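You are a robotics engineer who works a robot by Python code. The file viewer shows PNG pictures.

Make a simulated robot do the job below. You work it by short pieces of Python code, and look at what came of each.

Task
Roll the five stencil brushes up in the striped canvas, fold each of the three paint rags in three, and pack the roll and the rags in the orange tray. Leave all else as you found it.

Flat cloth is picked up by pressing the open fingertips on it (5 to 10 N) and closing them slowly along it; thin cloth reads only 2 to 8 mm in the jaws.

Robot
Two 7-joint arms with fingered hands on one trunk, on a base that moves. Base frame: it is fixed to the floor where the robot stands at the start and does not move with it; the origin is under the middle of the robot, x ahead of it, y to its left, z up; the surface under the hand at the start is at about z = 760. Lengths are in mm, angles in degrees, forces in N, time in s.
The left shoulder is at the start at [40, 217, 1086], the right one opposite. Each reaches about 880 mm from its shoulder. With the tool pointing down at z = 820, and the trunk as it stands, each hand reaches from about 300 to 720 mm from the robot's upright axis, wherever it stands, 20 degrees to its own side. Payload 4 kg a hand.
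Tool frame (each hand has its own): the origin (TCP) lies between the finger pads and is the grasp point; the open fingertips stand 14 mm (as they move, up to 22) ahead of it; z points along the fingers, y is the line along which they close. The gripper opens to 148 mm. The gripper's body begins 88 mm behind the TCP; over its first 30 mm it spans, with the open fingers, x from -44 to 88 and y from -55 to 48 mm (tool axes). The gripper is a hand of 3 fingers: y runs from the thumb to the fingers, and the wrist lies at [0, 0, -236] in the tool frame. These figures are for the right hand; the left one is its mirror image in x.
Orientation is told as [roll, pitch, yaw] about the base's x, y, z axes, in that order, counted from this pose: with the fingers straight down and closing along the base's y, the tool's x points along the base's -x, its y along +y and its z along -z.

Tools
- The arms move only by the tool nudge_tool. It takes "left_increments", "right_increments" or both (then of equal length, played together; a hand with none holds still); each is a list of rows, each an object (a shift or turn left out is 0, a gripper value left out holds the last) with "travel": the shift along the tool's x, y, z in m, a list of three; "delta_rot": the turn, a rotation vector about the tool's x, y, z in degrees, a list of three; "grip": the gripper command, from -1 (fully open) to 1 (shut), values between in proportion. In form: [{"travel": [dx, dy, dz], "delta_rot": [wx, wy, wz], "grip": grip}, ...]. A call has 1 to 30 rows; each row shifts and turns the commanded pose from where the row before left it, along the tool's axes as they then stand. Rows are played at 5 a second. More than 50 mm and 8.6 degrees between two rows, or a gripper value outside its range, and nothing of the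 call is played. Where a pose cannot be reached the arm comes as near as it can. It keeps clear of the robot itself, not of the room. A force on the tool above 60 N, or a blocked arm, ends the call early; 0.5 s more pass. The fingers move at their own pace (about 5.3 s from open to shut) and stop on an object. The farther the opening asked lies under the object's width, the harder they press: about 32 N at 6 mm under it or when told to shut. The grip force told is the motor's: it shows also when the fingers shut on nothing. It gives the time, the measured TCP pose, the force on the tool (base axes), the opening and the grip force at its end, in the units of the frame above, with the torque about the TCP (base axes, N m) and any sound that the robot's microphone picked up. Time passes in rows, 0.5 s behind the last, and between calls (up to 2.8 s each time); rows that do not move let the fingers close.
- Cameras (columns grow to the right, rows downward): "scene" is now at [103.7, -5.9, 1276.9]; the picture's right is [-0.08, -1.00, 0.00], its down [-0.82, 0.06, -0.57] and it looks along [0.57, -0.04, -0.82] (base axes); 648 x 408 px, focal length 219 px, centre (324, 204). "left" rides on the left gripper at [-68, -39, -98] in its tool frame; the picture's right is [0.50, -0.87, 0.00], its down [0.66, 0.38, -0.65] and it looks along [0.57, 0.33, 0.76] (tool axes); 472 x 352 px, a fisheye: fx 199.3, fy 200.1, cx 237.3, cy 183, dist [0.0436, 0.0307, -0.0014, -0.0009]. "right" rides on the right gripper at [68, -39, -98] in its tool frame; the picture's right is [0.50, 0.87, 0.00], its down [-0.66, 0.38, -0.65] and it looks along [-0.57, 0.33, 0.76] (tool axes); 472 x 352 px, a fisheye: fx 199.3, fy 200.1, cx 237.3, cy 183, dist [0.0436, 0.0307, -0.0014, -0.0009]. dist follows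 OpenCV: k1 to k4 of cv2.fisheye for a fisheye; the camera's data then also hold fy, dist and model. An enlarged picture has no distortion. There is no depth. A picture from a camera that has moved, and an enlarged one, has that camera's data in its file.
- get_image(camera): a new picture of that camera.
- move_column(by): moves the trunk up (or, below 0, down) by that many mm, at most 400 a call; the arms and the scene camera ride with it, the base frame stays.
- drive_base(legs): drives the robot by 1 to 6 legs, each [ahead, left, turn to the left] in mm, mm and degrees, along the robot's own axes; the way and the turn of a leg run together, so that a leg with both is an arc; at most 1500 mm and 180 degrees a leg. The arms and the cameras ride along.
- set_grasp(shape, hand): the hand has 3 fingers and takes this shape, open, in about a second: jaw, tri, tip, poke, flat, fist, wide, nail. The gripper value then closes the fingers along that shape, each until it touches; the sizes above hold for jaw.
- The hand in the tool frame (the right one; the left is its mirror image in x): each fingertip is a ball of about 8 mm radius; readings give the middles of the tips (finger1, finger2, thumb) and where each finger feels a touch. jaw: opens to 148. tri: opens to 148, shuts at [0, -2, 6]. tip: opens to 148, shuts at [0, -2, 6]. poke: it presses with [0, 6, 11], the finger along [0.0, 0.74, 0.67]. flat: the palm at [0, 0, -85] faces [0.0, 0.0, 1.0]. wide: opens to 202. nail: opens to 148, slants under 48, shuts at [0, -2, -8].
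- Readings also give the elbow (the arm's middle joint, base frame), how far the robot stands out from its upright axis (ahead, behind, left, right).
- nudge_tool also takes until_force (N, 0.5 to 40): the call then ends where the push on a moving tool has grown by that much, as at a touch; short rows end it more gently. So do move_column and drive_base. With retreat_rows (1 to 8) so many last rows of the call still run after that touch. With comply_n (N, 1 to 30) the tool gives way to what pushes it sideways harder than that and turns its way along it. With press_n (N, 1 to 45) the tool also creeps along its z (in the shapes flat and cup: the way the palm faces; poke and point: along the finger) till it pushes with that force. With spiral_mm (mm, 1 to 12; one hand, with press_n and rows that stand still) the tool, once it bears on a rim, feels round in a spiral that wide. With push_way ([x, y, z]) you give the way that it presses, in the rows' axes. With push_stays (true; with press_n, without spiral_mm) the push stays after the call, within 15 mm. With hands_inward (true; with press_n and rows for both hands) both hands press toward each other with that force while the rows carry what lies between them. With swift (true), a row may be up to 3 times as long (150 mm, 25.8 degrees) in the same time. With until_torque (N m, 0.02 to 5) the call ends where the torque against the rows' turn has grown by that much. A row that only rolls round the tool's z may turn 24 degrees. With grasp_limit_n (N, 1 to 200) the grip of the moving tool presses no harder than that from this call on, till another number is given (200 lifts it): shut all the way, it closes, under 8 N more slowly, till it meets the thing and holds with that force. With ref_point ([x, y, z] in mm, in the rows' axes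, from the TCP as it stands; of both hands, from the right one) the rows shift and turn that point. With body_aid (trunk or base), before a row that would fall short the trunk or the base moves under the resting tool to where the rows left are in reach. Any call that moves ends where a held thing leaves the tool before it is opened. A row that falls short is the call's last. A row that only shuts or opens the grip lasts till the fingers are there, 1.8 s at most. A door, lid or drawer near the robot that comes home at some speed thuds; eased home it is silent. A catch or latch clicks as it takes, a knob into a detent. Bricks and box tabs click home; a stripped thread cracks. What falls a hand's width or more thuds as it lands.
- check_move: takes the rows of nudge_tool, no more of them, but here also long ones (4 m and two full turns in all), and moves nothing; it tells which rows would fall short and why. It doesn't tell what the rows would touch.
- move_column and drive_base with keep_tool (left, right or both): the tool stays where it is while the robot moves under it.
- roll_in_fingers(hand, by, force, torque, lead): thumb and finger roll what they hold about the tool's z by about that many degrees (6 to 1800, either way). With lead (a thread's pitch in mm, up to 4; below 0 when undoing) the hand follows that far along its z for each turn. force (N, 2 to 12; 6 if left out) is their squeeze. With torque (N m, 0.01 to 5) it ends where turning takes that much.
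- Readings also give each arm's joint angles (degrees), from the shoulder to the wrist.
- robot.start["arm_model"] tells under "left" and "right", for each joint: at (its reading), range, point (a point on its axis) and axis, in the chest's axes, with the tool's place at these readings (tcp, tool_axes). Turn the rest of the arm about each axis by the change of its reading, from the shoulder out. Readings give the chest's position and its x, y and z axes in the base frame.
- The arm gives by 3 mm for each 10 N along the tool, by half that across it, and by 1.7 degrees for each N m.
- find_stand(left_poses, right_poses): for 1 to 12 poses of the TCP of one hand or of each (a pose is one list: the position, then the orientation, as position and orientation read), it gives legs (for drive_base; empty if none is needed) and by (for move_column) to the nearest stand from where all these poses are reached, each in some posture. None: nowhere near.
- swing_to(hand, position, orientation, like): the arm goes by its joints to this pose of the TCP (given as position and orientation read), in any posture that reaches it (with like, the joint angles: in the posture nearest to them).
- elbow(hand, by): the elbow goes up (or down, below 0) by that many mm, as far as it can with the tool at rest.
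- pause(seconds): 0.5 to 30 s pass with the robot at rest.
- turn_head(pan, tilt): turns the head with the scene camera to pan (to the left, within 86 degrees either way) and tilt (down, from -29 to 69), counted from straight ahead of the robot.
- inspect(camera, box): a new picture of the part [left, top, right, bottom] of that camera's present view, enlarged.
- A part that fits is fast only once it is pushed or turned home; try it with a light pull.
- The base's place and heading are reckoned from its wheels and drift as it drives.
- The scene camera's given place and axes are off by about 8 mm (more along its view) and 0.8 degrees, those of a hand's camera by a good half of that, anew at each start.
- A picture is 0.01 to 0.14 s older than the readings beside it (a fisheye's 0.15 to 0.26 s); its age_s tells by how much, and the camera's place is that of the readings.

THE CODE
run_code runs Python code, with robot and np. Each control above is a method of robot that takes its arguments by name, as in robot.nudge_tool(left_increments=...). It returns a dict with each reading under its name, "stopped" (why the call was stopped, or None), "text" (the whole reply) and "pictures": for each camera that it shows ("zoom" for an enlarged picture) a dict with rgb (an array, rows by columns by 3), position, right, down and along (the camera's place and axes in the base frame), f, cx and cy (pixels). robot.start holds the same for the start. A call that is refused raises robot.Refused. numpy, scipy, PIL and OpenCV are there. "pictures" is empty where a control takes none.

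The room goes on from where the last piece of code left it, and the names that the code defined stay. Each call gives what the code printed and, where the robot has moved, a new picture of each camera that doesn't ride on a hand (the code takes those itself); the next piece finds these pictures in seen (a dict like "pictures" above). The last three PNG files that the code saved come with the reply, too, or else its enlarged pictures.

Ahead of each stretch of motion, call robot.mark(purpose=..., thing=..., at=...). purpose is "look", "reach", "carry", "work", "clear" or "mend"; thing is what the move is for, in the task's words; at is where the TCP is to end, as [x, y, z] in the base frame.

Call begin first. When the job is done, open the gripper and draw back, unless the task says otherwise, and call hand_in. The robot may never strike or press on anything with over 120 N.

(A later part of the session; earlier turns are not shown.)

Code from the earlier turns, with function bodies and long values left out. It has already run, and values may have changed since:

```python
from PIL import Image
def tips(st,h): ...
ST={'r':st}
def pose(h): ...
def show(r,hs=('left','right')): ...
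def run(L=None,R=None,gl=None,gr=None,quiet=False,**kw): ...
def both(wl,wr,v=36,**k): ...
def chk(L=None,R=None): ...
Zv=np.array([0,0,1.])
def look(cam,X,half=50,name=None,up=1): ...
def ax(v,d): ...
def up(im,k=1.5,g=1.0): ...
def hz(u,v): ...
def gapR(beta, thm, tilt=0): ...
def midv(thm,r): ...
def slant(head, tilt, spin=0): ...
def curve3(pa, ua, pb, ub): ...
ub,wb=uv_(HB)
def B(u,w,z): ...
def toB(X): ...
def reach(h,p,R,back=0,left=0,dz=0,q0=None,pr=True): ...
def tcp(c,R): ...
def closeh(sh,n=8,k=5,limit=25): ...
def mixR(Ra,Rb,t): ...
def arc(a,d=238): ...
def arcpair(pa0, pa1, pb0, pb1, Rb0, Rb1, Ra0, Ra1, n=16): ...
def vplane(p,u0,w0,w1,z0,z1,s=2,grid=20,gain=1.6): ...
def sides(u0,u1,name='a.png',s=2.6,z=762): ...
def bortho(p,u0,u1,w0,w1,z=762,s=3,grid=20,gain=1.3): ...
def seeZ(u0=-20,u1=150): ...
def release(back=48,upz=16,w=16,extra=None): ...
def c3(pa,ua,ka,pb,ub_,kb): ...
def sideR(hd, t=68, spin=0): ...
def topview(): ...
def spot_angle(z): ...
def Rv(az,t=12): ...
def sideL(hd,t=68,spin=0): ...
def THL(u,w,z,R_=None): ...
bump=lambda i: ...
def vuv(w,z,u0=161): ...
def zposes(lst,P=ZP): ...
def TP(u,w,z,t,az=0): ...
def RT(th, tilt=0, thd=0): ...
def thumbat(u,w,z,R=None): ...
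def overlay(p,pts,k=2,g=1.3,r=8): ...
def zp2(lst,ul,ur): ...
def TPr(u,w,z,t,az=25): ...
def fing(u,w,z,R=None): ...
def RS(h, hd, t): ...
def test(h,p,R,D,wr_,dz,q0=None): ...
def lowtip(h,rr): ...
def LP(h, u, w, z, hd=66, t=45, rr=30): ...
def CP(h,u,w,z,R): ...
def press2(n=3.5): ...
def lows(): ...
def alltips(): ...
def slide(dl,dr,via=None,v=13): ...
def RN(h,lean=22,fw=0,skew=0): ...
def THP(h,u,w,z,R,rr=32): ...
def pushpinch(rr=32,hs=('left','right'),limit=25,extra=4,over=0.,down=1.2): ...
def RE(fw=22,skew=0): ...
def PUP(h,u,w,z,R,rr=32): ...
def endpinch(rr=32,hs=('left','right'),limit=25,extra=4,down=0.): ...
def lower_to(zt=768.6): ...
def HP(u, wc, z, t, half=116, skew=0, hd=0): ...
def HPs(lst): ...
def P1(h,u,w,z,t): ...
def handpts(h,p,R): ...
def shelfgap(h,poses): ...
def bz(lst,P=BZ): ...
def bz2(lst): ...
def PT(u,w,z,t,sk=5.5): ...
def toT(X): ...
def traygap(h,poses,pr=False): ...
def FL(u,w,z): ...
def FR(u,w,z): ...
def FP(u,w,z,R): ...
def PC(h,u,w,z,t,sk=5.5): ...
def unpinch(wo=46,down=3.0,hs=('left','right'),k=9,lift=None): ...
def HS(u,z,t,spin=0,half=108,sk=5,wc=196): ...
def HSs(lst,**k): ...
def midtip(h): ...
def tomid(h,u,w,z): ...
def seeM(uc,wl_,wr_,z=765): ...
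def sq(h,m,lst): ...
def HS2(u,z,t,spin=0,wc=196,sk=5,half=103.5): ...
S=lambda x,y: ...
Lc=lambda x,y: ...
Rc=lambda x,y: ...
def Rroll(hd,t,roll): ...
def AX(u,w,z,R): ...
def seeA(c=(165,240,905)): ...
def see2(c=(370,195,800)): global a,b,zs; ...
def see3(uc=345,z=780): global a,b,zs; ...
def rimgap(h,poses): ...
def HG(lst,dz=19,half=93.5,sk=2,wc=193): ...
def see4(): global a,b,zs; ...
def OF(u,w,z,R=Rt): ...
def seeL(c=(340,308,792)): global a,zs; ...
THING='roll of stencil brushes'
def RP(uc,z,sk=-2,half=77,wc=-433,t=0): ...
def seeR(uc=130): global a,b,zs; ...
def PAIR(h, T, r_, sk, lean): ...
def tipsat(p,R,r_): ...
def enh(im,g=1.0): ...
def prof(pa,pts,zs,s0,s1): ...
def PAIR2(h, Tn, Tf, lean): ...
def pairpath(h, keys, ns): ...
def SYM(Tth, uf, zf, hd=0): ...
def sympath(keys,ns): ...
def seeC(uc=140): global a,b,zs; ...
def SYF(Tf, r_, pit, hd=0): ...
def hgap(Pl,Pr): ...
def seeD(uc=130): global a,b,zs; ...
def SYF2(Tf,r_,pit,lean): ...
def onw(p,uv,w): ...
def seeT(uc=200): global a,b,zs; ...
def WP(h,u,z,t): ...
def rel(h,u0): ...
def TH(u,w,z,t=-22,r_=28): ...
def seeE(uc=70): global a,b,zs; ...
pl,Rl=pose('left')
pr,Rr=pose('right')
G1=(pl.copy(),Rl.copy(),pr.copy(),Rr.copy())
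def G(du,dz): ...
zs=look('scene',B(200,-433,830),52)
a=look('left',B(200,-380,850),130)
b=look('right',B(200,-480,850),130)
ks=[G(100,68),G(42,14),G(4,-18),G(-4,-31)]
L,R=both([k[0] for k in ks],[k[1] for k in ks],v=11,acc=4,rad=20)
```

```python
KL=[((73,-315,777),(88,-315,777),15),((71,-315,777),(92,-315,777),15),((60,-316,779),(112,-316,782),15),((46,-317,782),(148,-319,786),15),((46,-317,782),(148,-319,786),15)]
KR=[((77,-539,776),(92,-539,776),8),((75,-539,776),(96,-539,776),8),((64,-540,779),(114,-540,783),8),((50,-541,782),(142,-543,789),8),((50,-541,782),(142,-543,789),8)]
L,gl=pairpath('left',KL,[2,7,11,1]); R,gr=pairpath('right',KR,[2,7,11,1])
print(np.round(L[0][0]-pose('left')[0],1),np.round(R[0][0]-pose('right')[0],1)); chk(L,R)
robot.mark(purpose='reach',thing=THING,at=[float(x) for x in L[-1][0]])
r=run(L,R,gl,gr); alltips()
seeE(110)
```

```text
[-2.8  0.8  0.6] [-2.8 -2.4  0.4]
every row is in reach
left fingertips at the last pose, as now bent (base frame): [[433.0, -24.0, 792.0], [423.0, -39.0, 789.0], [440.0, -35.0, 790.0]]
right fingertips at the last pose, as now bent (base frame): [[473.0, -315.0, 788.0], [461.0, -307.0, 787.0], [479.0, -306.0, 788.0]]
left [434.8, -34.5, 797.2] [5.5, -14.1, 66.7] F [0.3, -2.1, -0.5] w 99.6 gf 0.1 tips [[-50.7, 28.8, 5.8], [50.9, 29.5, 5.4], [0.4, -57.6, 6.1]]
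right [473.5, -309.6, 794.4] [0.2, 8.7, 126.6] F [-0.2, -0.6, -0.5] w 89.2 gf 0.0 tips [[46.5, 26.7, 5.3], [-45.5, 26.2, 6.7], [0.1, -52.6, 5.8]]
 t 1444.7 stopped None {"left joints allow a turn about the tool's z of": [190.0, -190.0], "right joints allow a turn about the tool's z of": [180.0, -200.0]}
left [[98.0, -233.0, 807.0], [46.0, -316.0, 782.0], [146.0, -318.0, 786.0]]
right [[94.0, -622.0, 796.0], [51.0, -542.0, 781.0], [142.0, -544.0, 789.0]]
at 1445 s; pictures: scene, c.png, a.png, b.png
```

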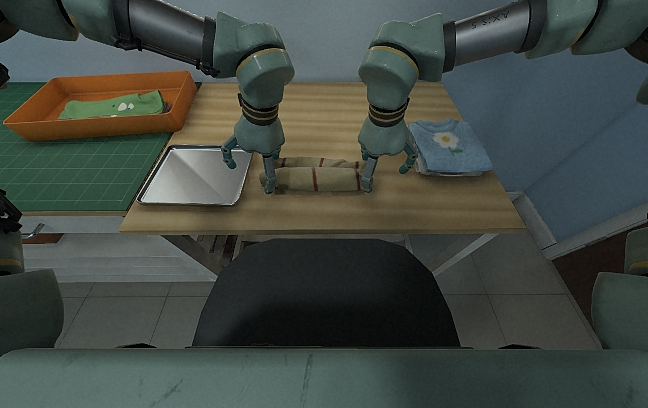

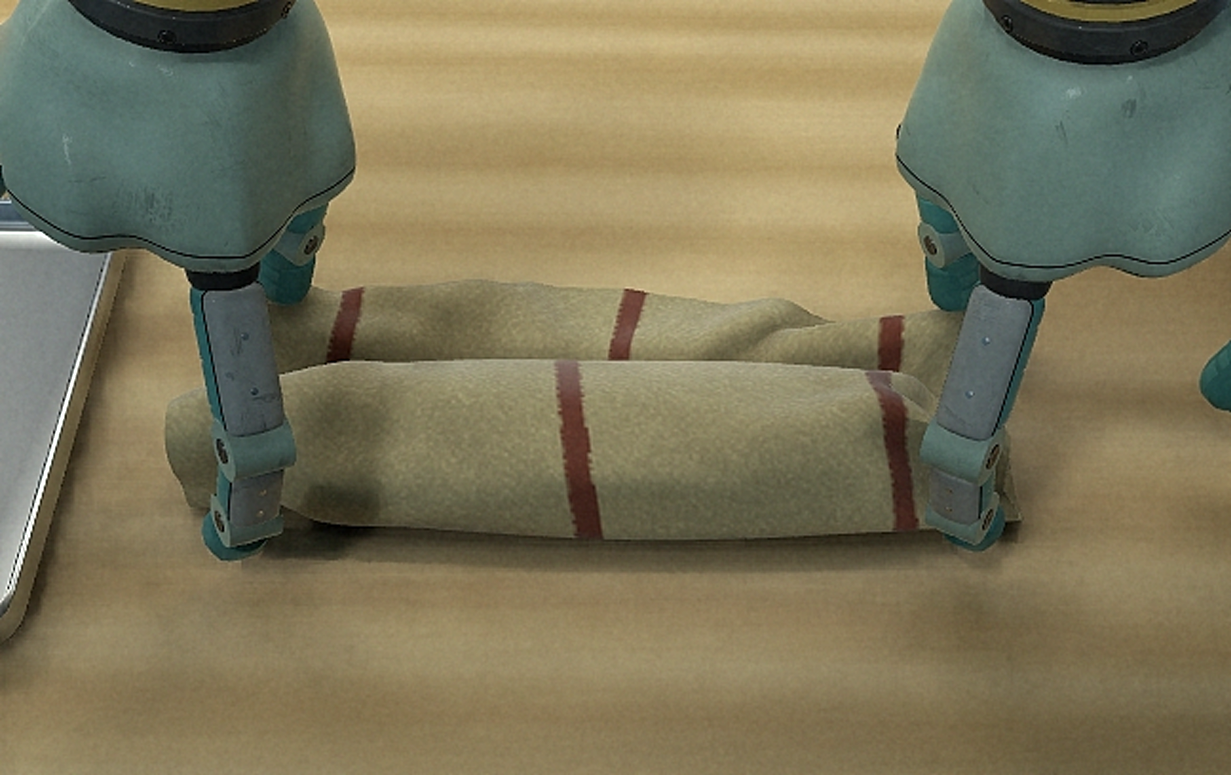

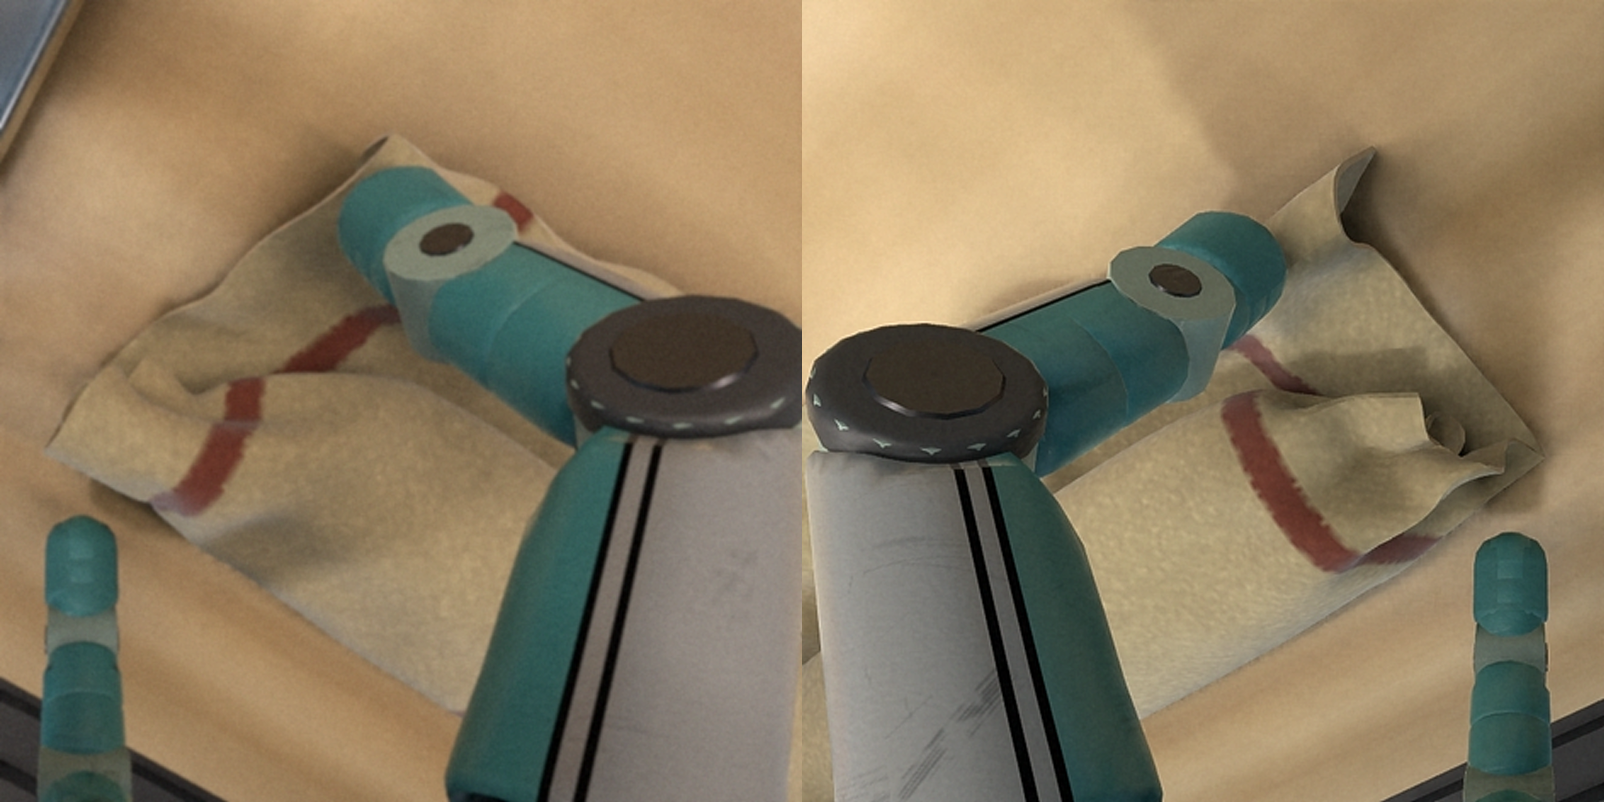

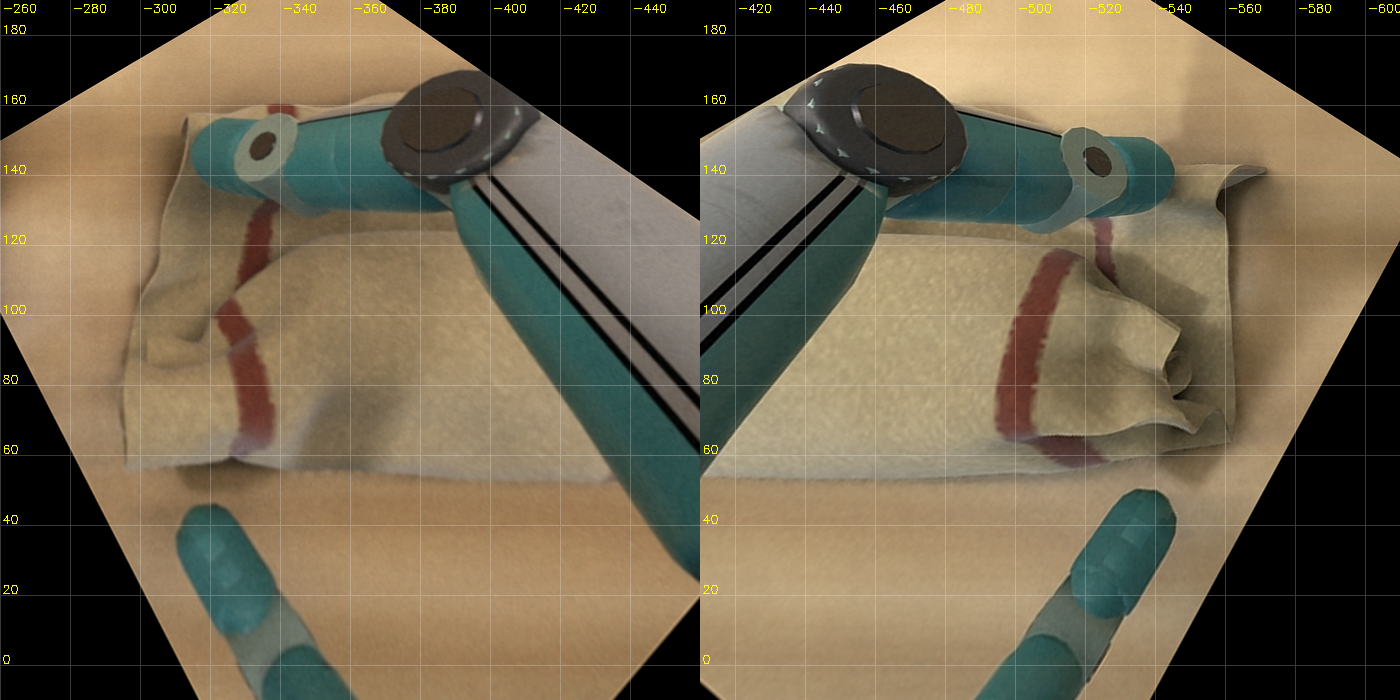

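```python
import dis, io, contextlib
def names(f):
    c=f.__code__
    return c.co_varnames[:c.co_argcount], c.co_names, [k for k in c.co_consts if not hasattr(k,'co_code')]
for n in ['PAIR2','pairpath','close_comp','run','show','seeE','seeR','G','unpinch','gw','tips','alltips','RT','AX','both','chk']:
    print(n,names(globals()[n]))
print(alltips())
print(zs if 'zs' in globals() else None, a if 'a' in globals() else None, b if 'b' in globals() else None)
seeE(85)
```

```text
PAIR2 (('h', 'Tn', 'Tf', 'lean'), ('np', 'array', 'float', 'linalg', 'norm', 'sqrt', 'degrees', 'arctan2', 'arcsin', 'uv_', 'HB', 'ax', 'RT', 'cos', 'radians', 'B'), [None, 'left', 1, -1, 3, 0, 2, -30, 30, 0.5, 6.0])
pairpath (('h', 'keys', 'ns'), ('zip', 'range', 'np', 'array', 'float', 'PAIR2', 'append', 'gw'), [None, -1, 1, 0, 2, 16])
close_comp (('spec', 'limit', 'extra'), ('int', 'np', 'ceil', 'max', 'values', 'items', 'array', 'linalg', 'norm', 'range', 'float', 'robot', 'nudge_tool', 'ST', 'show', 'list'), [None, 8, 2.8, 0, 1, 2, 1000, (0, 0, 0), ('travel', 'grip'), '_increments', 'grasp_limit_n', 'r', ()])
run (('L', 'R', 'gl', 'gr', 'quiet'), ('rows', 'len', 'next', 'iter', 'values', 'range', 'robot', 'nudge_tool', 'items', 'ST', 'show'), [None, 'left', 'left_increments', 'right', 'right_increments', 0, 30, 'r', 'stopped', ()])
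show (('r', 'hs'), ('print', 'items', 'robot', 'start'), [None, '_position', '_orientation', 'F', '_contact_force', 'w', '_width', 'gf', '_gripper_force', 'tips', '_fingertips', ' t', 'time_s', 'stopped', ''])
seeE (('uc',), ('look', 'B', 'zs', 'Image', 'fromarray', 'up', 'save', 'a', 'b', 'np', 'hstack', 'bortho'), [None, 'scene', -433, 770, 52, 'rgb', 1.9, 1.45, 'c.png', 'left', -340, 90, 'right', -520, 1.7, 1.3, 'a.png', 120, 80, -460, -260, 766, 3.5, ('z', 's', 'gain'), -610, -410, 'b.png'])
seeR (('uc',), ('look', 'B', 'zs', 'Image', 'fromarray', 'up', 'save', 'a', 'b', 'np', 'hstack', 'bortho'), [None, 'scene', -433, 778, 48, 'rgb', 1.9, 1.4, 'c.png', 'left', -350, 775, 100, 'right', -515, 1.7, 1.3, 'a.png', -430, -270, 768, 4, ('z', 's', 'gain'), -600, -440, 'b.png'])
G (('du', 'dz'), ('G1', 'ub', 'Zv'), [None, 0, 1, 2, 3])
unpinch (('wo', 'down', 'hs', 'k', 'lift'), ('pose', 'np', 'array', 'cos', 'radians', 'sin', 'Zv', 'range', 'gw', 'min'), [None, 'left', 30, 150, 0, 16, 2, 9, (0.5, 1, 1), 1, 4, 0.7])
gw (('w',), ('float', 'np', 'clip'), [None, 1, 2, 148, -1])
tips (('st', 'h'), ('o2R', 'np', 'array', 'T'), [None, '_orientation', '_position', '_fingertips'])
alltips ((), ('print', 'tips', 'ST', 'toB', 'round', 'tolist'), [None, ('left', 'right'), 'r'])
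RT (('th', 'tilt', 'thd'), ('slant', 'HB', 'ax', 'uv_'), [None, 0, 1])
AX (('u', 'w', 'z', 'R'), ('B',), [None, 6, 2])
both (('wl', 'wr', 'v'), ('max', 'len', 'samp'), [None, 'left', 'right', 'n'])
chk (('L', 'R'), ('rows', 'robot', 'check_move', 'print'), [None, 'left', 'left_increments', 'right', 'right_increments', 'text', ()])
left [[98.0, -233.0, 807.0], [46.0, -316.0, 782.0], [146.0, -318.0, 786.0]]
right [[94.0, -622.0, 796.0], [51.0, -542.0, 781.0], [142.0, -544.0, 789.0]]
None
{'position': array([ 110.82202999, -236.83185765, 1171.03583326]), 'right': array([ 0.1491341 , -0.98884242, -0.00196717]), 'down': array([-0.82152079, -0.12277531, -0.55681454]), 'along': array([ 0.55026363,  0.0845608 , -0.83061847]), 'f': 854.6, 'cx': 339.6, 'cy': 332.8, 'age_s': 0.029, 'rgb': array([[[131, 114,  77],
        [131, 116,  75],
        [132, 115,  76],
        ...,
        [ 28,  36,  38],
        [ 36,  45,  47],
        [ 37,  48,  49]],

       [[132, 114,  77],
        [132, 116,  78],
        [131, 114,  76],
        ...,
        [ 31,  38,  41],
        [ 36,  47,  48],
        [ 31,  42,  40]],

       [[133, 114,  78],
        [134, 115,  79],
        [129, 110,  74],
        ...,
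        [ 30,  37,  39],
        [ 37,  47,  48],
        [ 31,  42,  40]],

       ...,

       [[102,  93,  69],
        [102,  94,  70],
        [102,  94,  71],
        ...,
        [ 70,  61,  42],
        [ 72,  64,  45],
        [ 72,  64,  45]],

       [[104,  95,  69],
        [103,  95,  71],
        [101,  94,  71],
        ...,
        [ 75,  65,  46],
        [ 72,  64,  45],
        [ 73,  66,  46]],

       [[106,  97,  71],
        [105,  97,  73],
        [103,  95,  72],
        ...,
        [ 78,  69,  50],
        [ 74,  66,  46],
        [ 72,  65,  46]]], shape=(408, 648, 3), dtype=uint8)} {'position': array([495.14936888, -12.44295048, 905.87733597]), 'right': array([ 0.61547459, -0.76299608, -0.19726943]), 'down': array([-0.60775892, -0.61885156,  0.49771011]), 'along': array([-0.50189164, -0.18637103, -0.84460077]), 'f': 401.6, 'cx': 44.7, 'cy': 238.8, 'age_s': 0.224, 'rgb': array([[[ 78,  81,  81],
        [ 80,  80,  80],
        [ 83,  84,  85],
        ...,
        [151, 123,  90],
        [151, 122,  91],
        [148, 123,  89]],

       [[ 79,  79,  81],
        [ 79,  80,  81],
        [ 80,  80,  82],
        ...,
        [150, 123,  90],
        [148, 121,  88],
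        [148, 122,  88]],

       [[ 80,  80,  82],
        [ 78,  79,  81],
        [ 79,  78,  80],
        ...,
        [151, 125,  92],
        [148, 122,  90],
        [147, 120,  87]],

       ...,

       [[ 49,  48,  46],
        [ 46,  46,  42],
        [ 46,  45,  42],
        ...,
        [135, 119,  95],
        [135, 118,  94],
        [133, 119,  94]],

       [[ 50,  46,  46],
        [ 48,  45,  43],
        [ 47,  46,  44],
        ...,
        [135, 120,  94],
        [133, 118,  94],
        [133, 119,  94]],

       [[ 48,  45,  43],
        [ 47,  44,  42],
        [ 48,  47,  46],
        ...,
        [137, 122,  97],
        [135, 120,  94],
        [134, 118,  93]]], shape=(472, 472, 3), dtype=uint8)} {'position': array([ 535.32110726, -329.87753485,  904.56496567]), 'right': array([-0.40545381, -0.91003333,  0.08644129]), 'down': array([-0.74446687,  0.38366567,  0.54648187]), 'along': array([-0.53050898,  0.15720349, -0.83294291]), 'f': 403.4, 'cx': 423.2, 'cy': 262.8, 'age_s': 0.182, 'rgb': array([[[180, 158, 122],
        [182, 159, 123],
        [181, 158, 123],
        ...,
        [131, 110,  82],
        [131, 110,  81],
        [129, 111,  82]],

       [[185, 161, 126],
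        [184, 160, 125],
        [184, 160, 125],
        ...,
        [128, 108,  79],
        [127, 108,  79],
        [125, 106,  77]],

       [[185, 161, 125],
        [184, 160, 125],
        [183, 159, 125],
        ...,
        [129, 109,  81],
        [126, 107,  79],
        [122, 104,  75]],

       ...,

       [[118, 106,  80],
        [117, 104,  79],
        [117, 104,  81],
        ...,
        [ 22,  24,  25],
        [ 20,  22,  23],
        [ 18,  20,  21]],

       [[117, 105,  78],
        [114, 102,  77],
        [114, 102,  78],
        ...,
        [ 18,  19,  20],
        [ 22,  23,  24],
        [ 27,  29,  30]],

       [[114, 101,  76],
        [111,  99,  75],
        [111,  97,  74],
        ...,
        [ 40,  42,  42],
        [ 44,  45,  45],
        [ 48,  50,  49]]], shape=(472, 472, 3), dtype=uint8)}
at 1445 s; pictures: c.png, a.png, b.png
```

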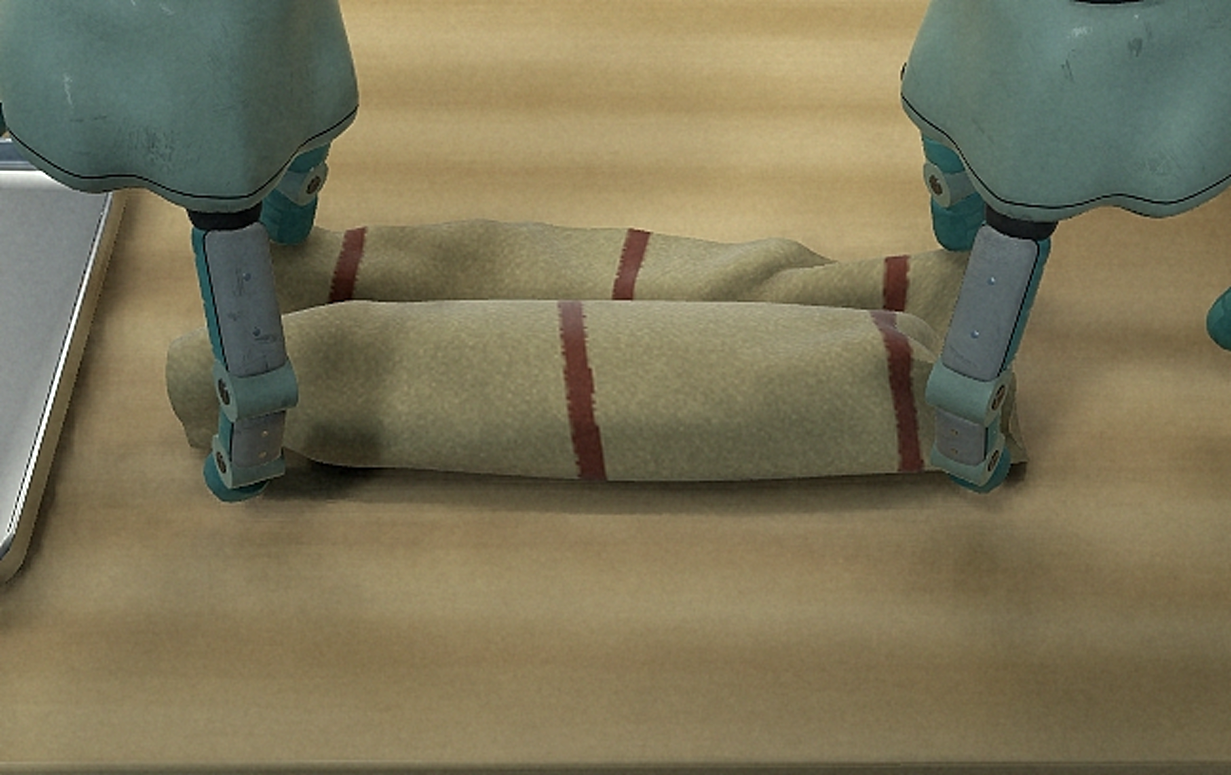

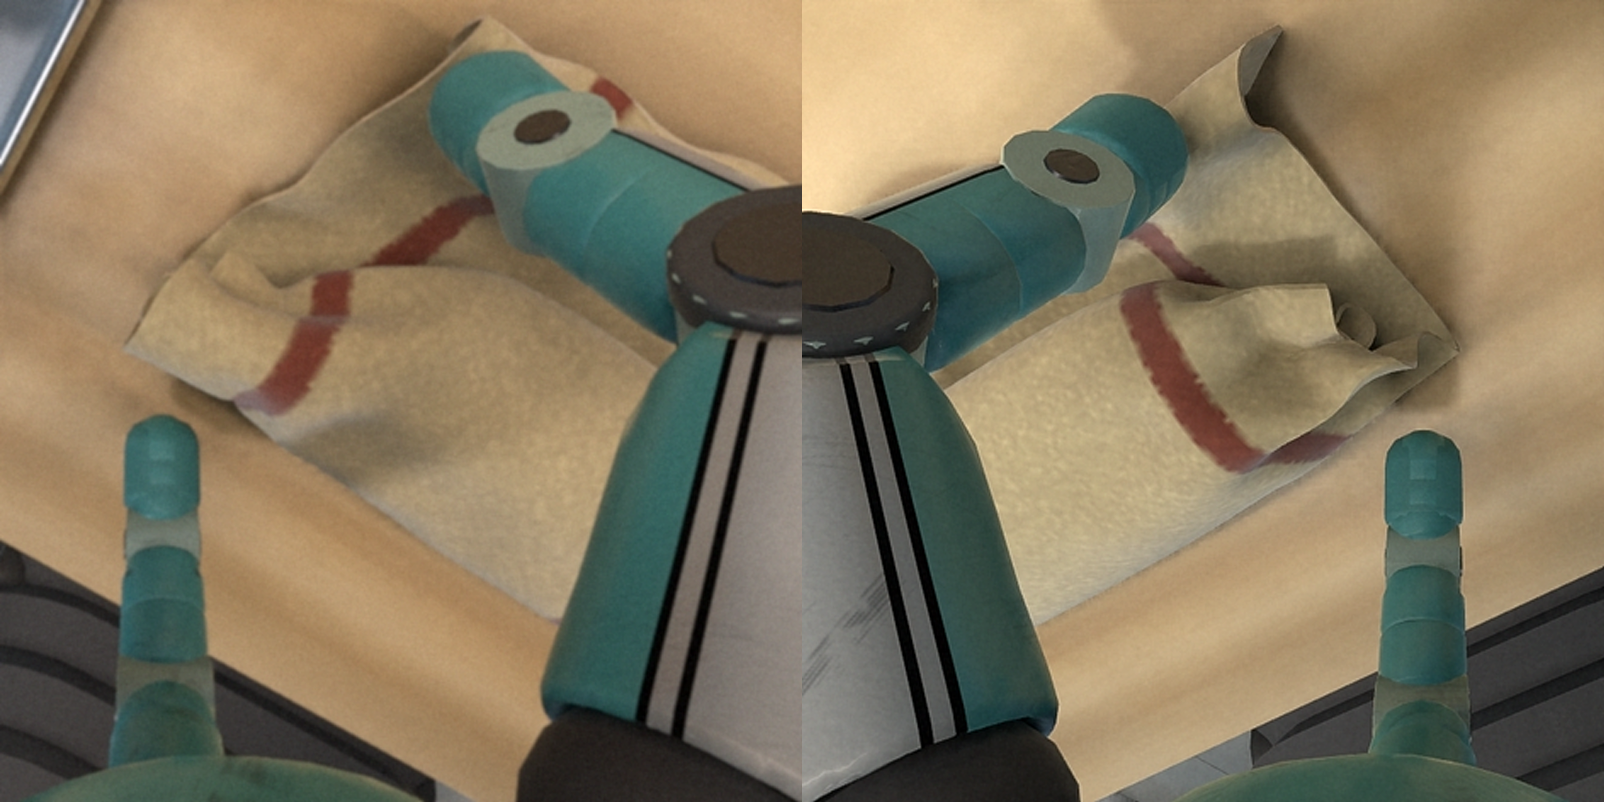

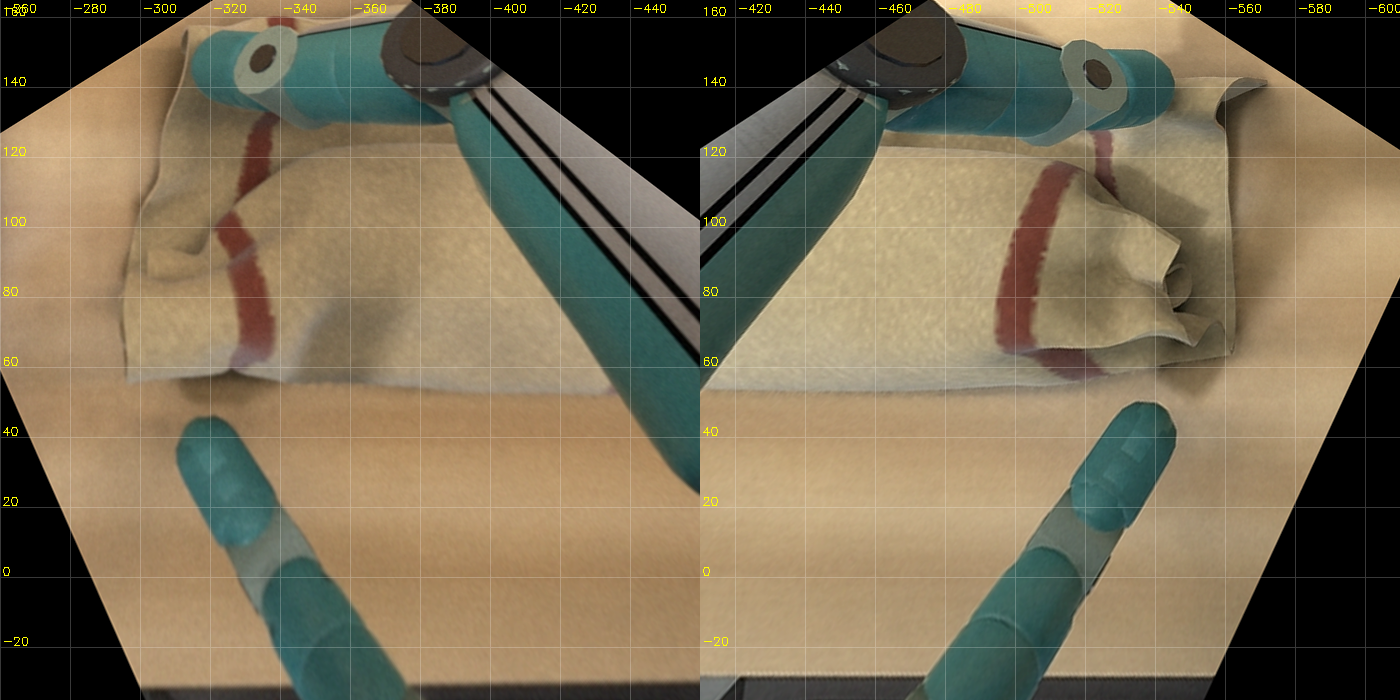

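```python
kl=[((46,-316,782),(146,-318,786),15),((42,-317,770),(146,-319,772.5),15)]
kr=[((51,-542,781),(142,-544,789),8),((48,-539,775),(133,-539,780),8),((47,-538,770),(131,-538,772.5),8)]
Pl,gl=pairpath('left',kl,[5]); Pr,gr=pairpath('right',kr,[3,2])
print(len(Pl),len(Pr),gl,gr)
for h,k in (('left',kl[-1]),('right',kr[-1])):
    p,r=PAIR2(h,*k); print(h,toB(p[0]).round(1),r, [toB(t).round(1) for t in tipsat(p[0],p[1],r)])
for h,k in (('left',kl[0]),('right',kr[0])):
    p,r=PAIR2(h,*k); print(h,toB(p[0]).round(1),r, toB(pose(h)[0]).round(1))
chk(Pl,Pr)
```

```text
5 5 [-0.35804179576539297, -0.3703508428363498, -0.3826762967685968, -0.39501778103956164, -0.4073749300926488] [-0.1769894768471829, -0.14460147832289572, -0.11242173006780432, -0.10362474232064756, -0.09510531519907639]
left [  94.2 -290.5  784.8] 60.07287241342801 [array([-333. , -513.1,  770. ]), array([-268.1, -435.7,  795. ]), array([-230.4, -530.2,  772. ])]
right [  88.7 -561.2  780.6] 48.518896662365826 [array([-329.1, -809.8,  781. ]), array([-360.2, -732.5,  770. ]), array([-277.1, -744.7,  772. ])]
left [  96.  -290.6  797.3] 57.79273310719957 [  96.6 -290.6  797.2]
right [  95.1 -568.3  794.6] 52.754146756439916 [  95.  -568.4  794.4]
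every row is in reach
left fingertips at the last pose, as now bent (base frame): [[425.0, 23.0, 794.0], [385.0, -67.0, 770.0], [486.0, -54.0, 772.0]]
right fingertips at the last pose, as now bent (base frame): [[475.0, -355.0, 782.0], [418.0, -284.0, 769.0], [508.0, -271.0, 772.0]]
at 1445 s; pictures: scene
```

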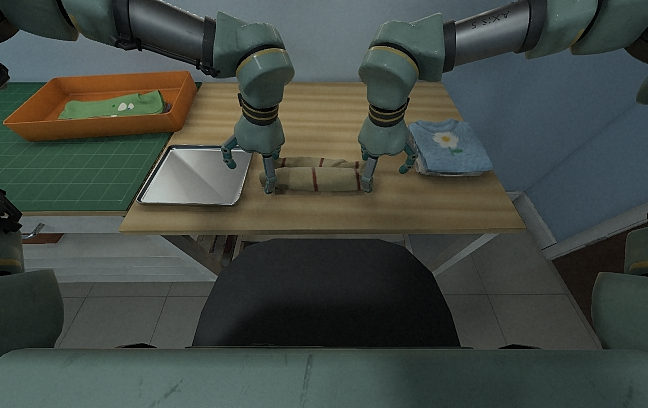

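```python
robot.mark(purpose='reach',thing='the roll of striped canvas with the stencil brushes',at=[float(x) for x in Pl[-1][0]])
run(Pl,Pr,gl,gr)
z3=[{'travel':[0,0,0]}]*4
ST['r']=robot.nudge_tool(left_increments=z3,right_increments=z3,press_n=6); show(ST['r']); alltips()
_=seeE(85)
```

```text
left [431.9, -34.8, 785.4] [6.5, -13.5, 67.0] F [0.9, -2.3, 1.4] w 104.0 gf 0.0 tips [[-52.1, 30.4, 5.9], [51.1, 29.9, 5.9], [0.5, -59.4, 5.5]]
right [465.8, -303.6, 780.9] [2.6, 8.1, 128.6] F [-0.1, -0.2, -0.1] w 81.0 gf 0.0 tips [[42.0, 24.1, 6.2], [-42.0, 23.9, 6.2], [-0.5, -47.4, 5.7]]
 t 1446.3 stopped None {'left_touch': [None, [56.0, 27.9, 14.9], None], "left joints allow a turn about the tool's z of": [190.0, -190.0], "right joints allow a turn about the tool's z of": [180.0, -190.0]}
left [431.6, -34.8, 784.4] [6.4, -13.3, 67.0] F [0.8, -1.7, 6.4] w 103.2 gf 0.1 tips [[-52.1, 30.4, 5.9], [51.7, 30.4, 4.9], [0.5, -59.4, 5.5]]
right [465.6, -302.7, 779.5] [2.7, 7.6, 128.6] F [-1.0, -0.1, 6.2] w 81.0 gf 0.0 tips [[42.0, 24.1, 6.2], [-42.5, 23.9, 4.9], [-0.5, -47.4, 5.7]]
 t 1447.2 stopped None {'left_mean force': [0.73, -2.11, 3.1], 'left_touch': [None, [55.9, 27.1, 14.2], None], 'right_mean force': [-0.68, 0.1, 3.95], 'right_touch': [None, [-44.9, 20.6, 14.3], None], "left joints allow a turn about the tool's z of": [190.0, -190.0], "right joints allow a turn about the tool's z of": [180.0, -190.0]}
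left [[94.0, -231.0, 794.0], [41.0, -317.0, 771.0], [144.0, -319.0, 773.0]]
right [[88.0, -609.0, 780.0], [46.0, -537.0, 770.0], [129.0, -537.0, 772.0]]
at 1447 s; pictures: scene, c.png, a.png, b.png
```

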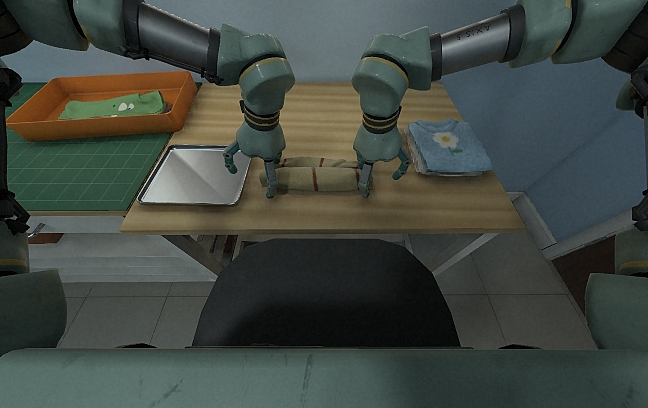

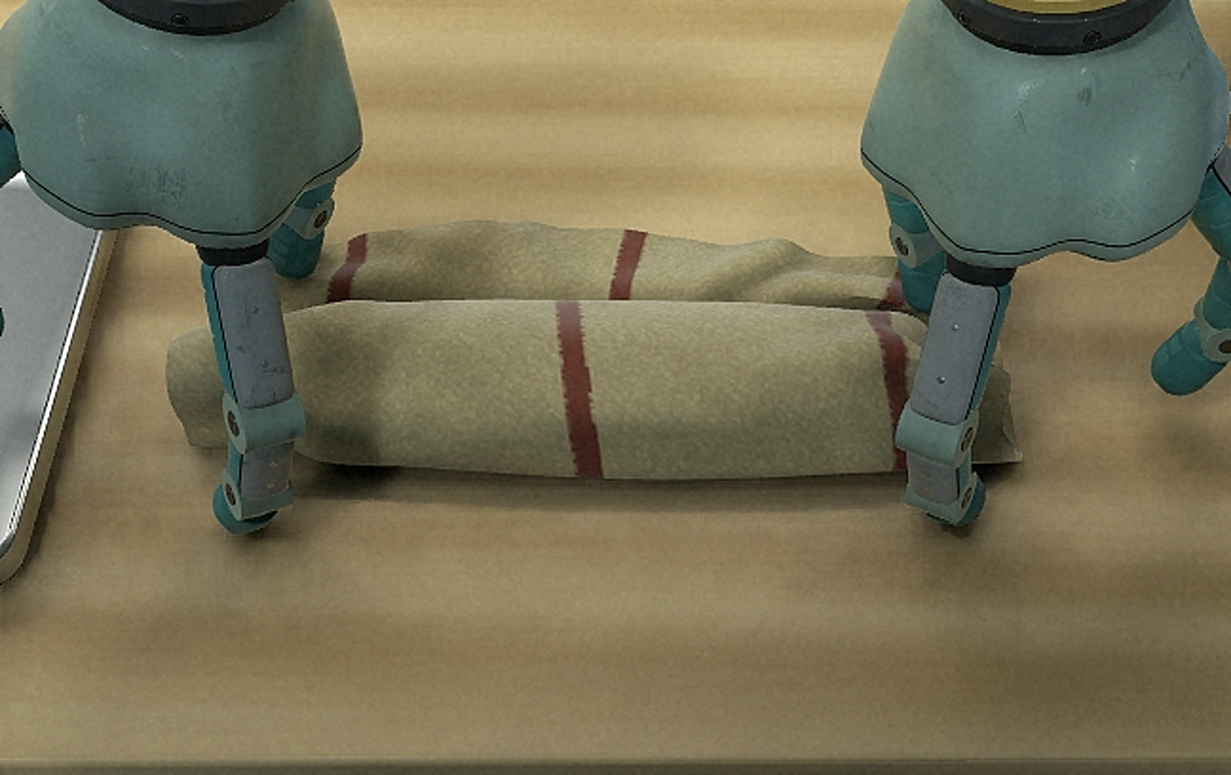

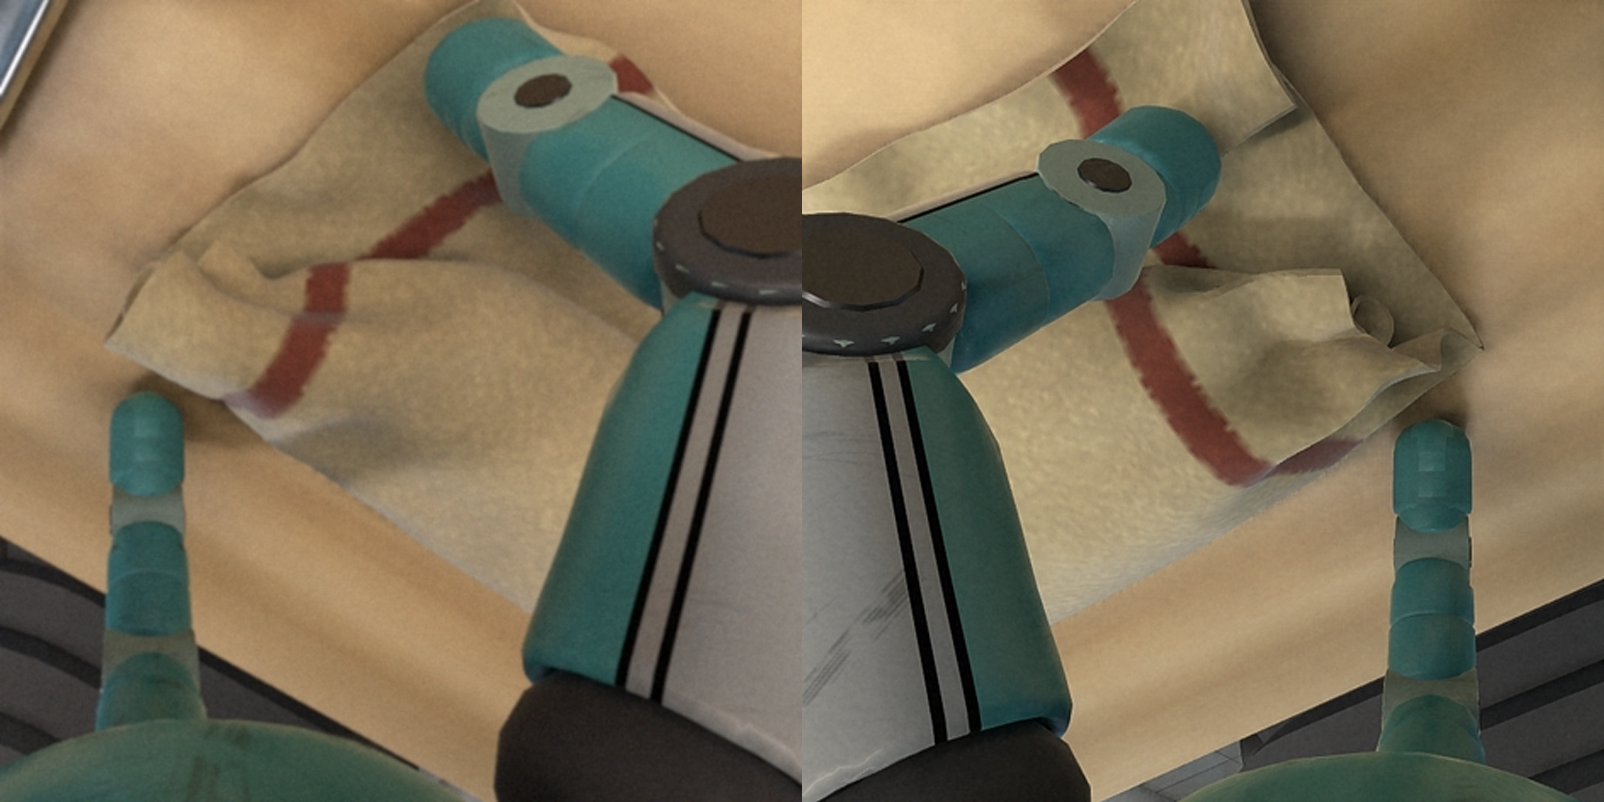

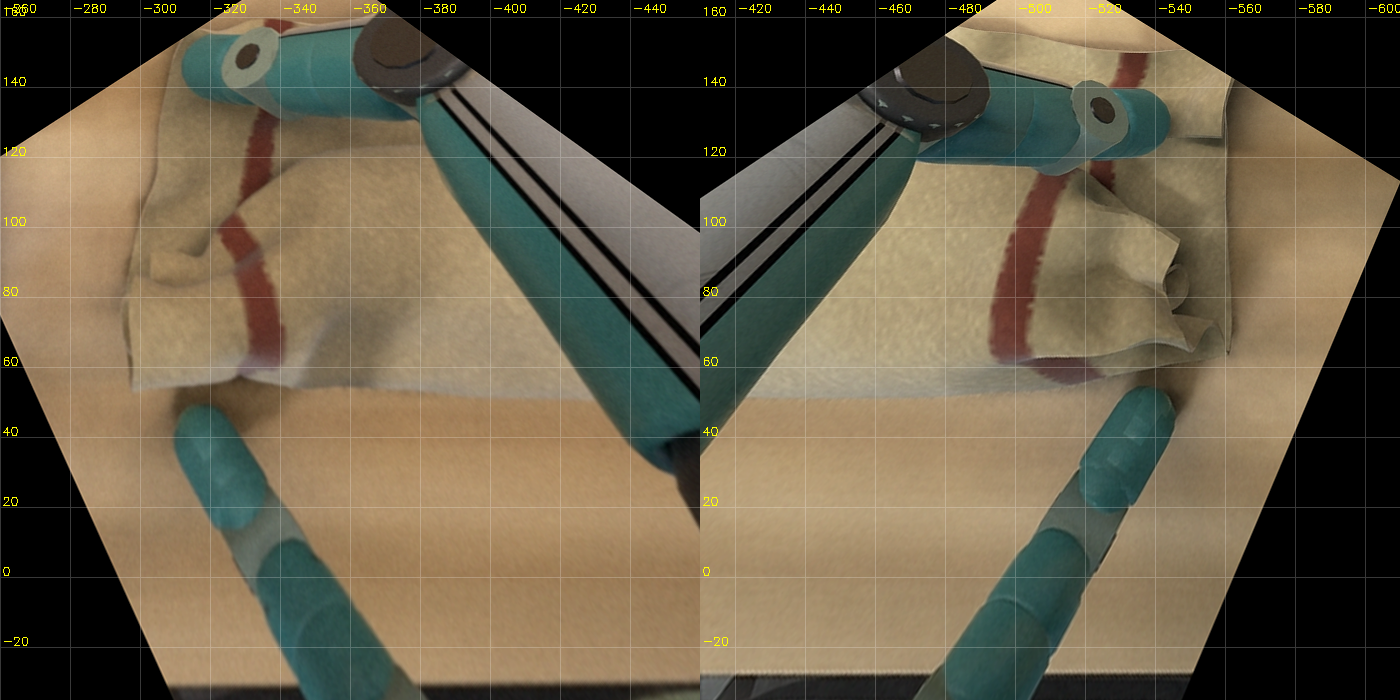

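```python
inc={}
for h,ang in (('left',1.55),('right',1.7)):
    p,R=pose(h)
    T=np.array(ST['r'][h+'_fingertips'][1])
    wv=R.T@wb*ang
    from scipy.spatial.transform import Rotation as Rot
    dR=Rot.from_rotvec(np.radians(wv)).as_matrix()
    tr=(T-dR@T)/1000
    inc[h+'_increments']=[{'travel':[float(x) for x in tr],'delta_rot':[float(x) for x in wv]}]+[{'travel':[0,0,0]}]*4
ST['r']=robot.nudge_tool(**inc,press_n=7); show(ST['r']); alltips()
```

```text
left [432.3, -34.7, 784.4] [7.3, -12.9, 66.8] F [0.6, -2.0, 5.9] w 104.4 gf 0.1 tips [[-52.1, 30.4, 5.9], [53.0, 30.2, 6.0], [0.5, -59.4, 5.5]]
right [465.7, -302.7, 778.9] [3.9, 6.6, 128.7] F [-0.1, 0.9, 7.8] w 80.8 gf 0.0 tips [[42.0, 24.1, 6.2], [-41.9, 24.1, 5.8], [-0.5, -47.4, 5.7]]
 t 1448.9 stopped None {'left_mean force': [0.04, -1.59, 6.98], 'left_touch': [None, [57.9, 27.8, 14.6], None], 'right_mean force': [-0.32, 0.75, 7.0], 'right_touch': [None, [-44.9, 19.9, 15.1], None], "left joints allow a turn about the tool's z of": [190.0, -160.0], "right joints allow a turn about the tool's z of": [180.0, -190.0]}
left [[95.0, -231.0, 794.0], [41.0, -318.0, 771.0], [145.0, -319.0, 772.0]]
right [[88.0, -609.0, 779.0], [46.0, -537.0, 770.0], [129.0, -537.0, 770.0]]
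at 1449 s; pictures: scene
```

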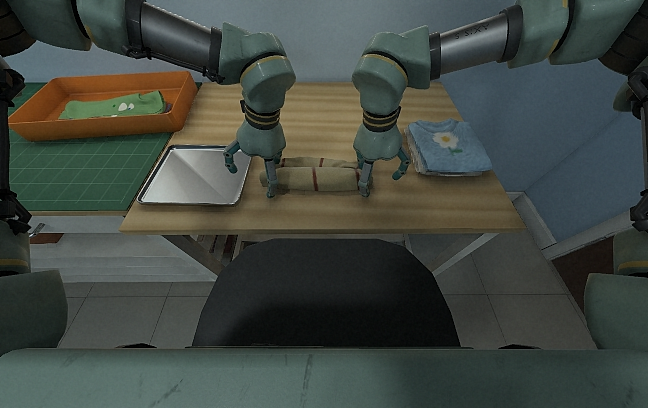

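```python
r=ST['r']
T0={'left':np.array([0.4,0.02,0.01]),'right':np.array([0.1,0.03,-0.04])}
F0={'left':np.array([0.3,-2.1,-0.5]),'right':np.array([-0.2,-0.6,-0.5])}
for h in ('left','right'):
    T=np.array(r[h+'_wrist_torque'])-T0[h]; F=np.array(r[h+'_contact_force'])-F0[h]
    print(h,F,T,'Tw',T@wb,'Tu',T@ub,'cop u offset',-T@wb/F[2]*1000,'cop w',T@ub/F[2]*1000, toB(pose(h)[0]).round(1))
    print([toB(t).round(1) for t in tips(r,h)])
_=seeE(85)
```

```text
left [0.3 0.1 6.4] [-0.05 -0.19  0.02] Tw -0.18072490966889157 Tu -0.07706170920224245 cop u offset 28.238267135764307 cop w -12.040892062850382 [  94.1 -290.4  784.4]
[array([  94.6, -230.6,  794.1]), array([  41.2, -318. ,  770.5]), array([ 145. , -318.9,  771.6])]
right [0.1 1.5 8.3] [ 0.11  0.14 -0.01] Tw 0.12254175757669045 Tu 0.12916469196346048 cop u offset -14.76406717791451 cop w 15.562011079934996 [  88.2 -560.5  778.9]
[array([  88.5, -609.3,  779.2]), array([  46.4, -537.3,  770. ]), array([ 129. , -537.2,  770. ])]
at 1449 s; pictures: c.png, a.png, b.png
```

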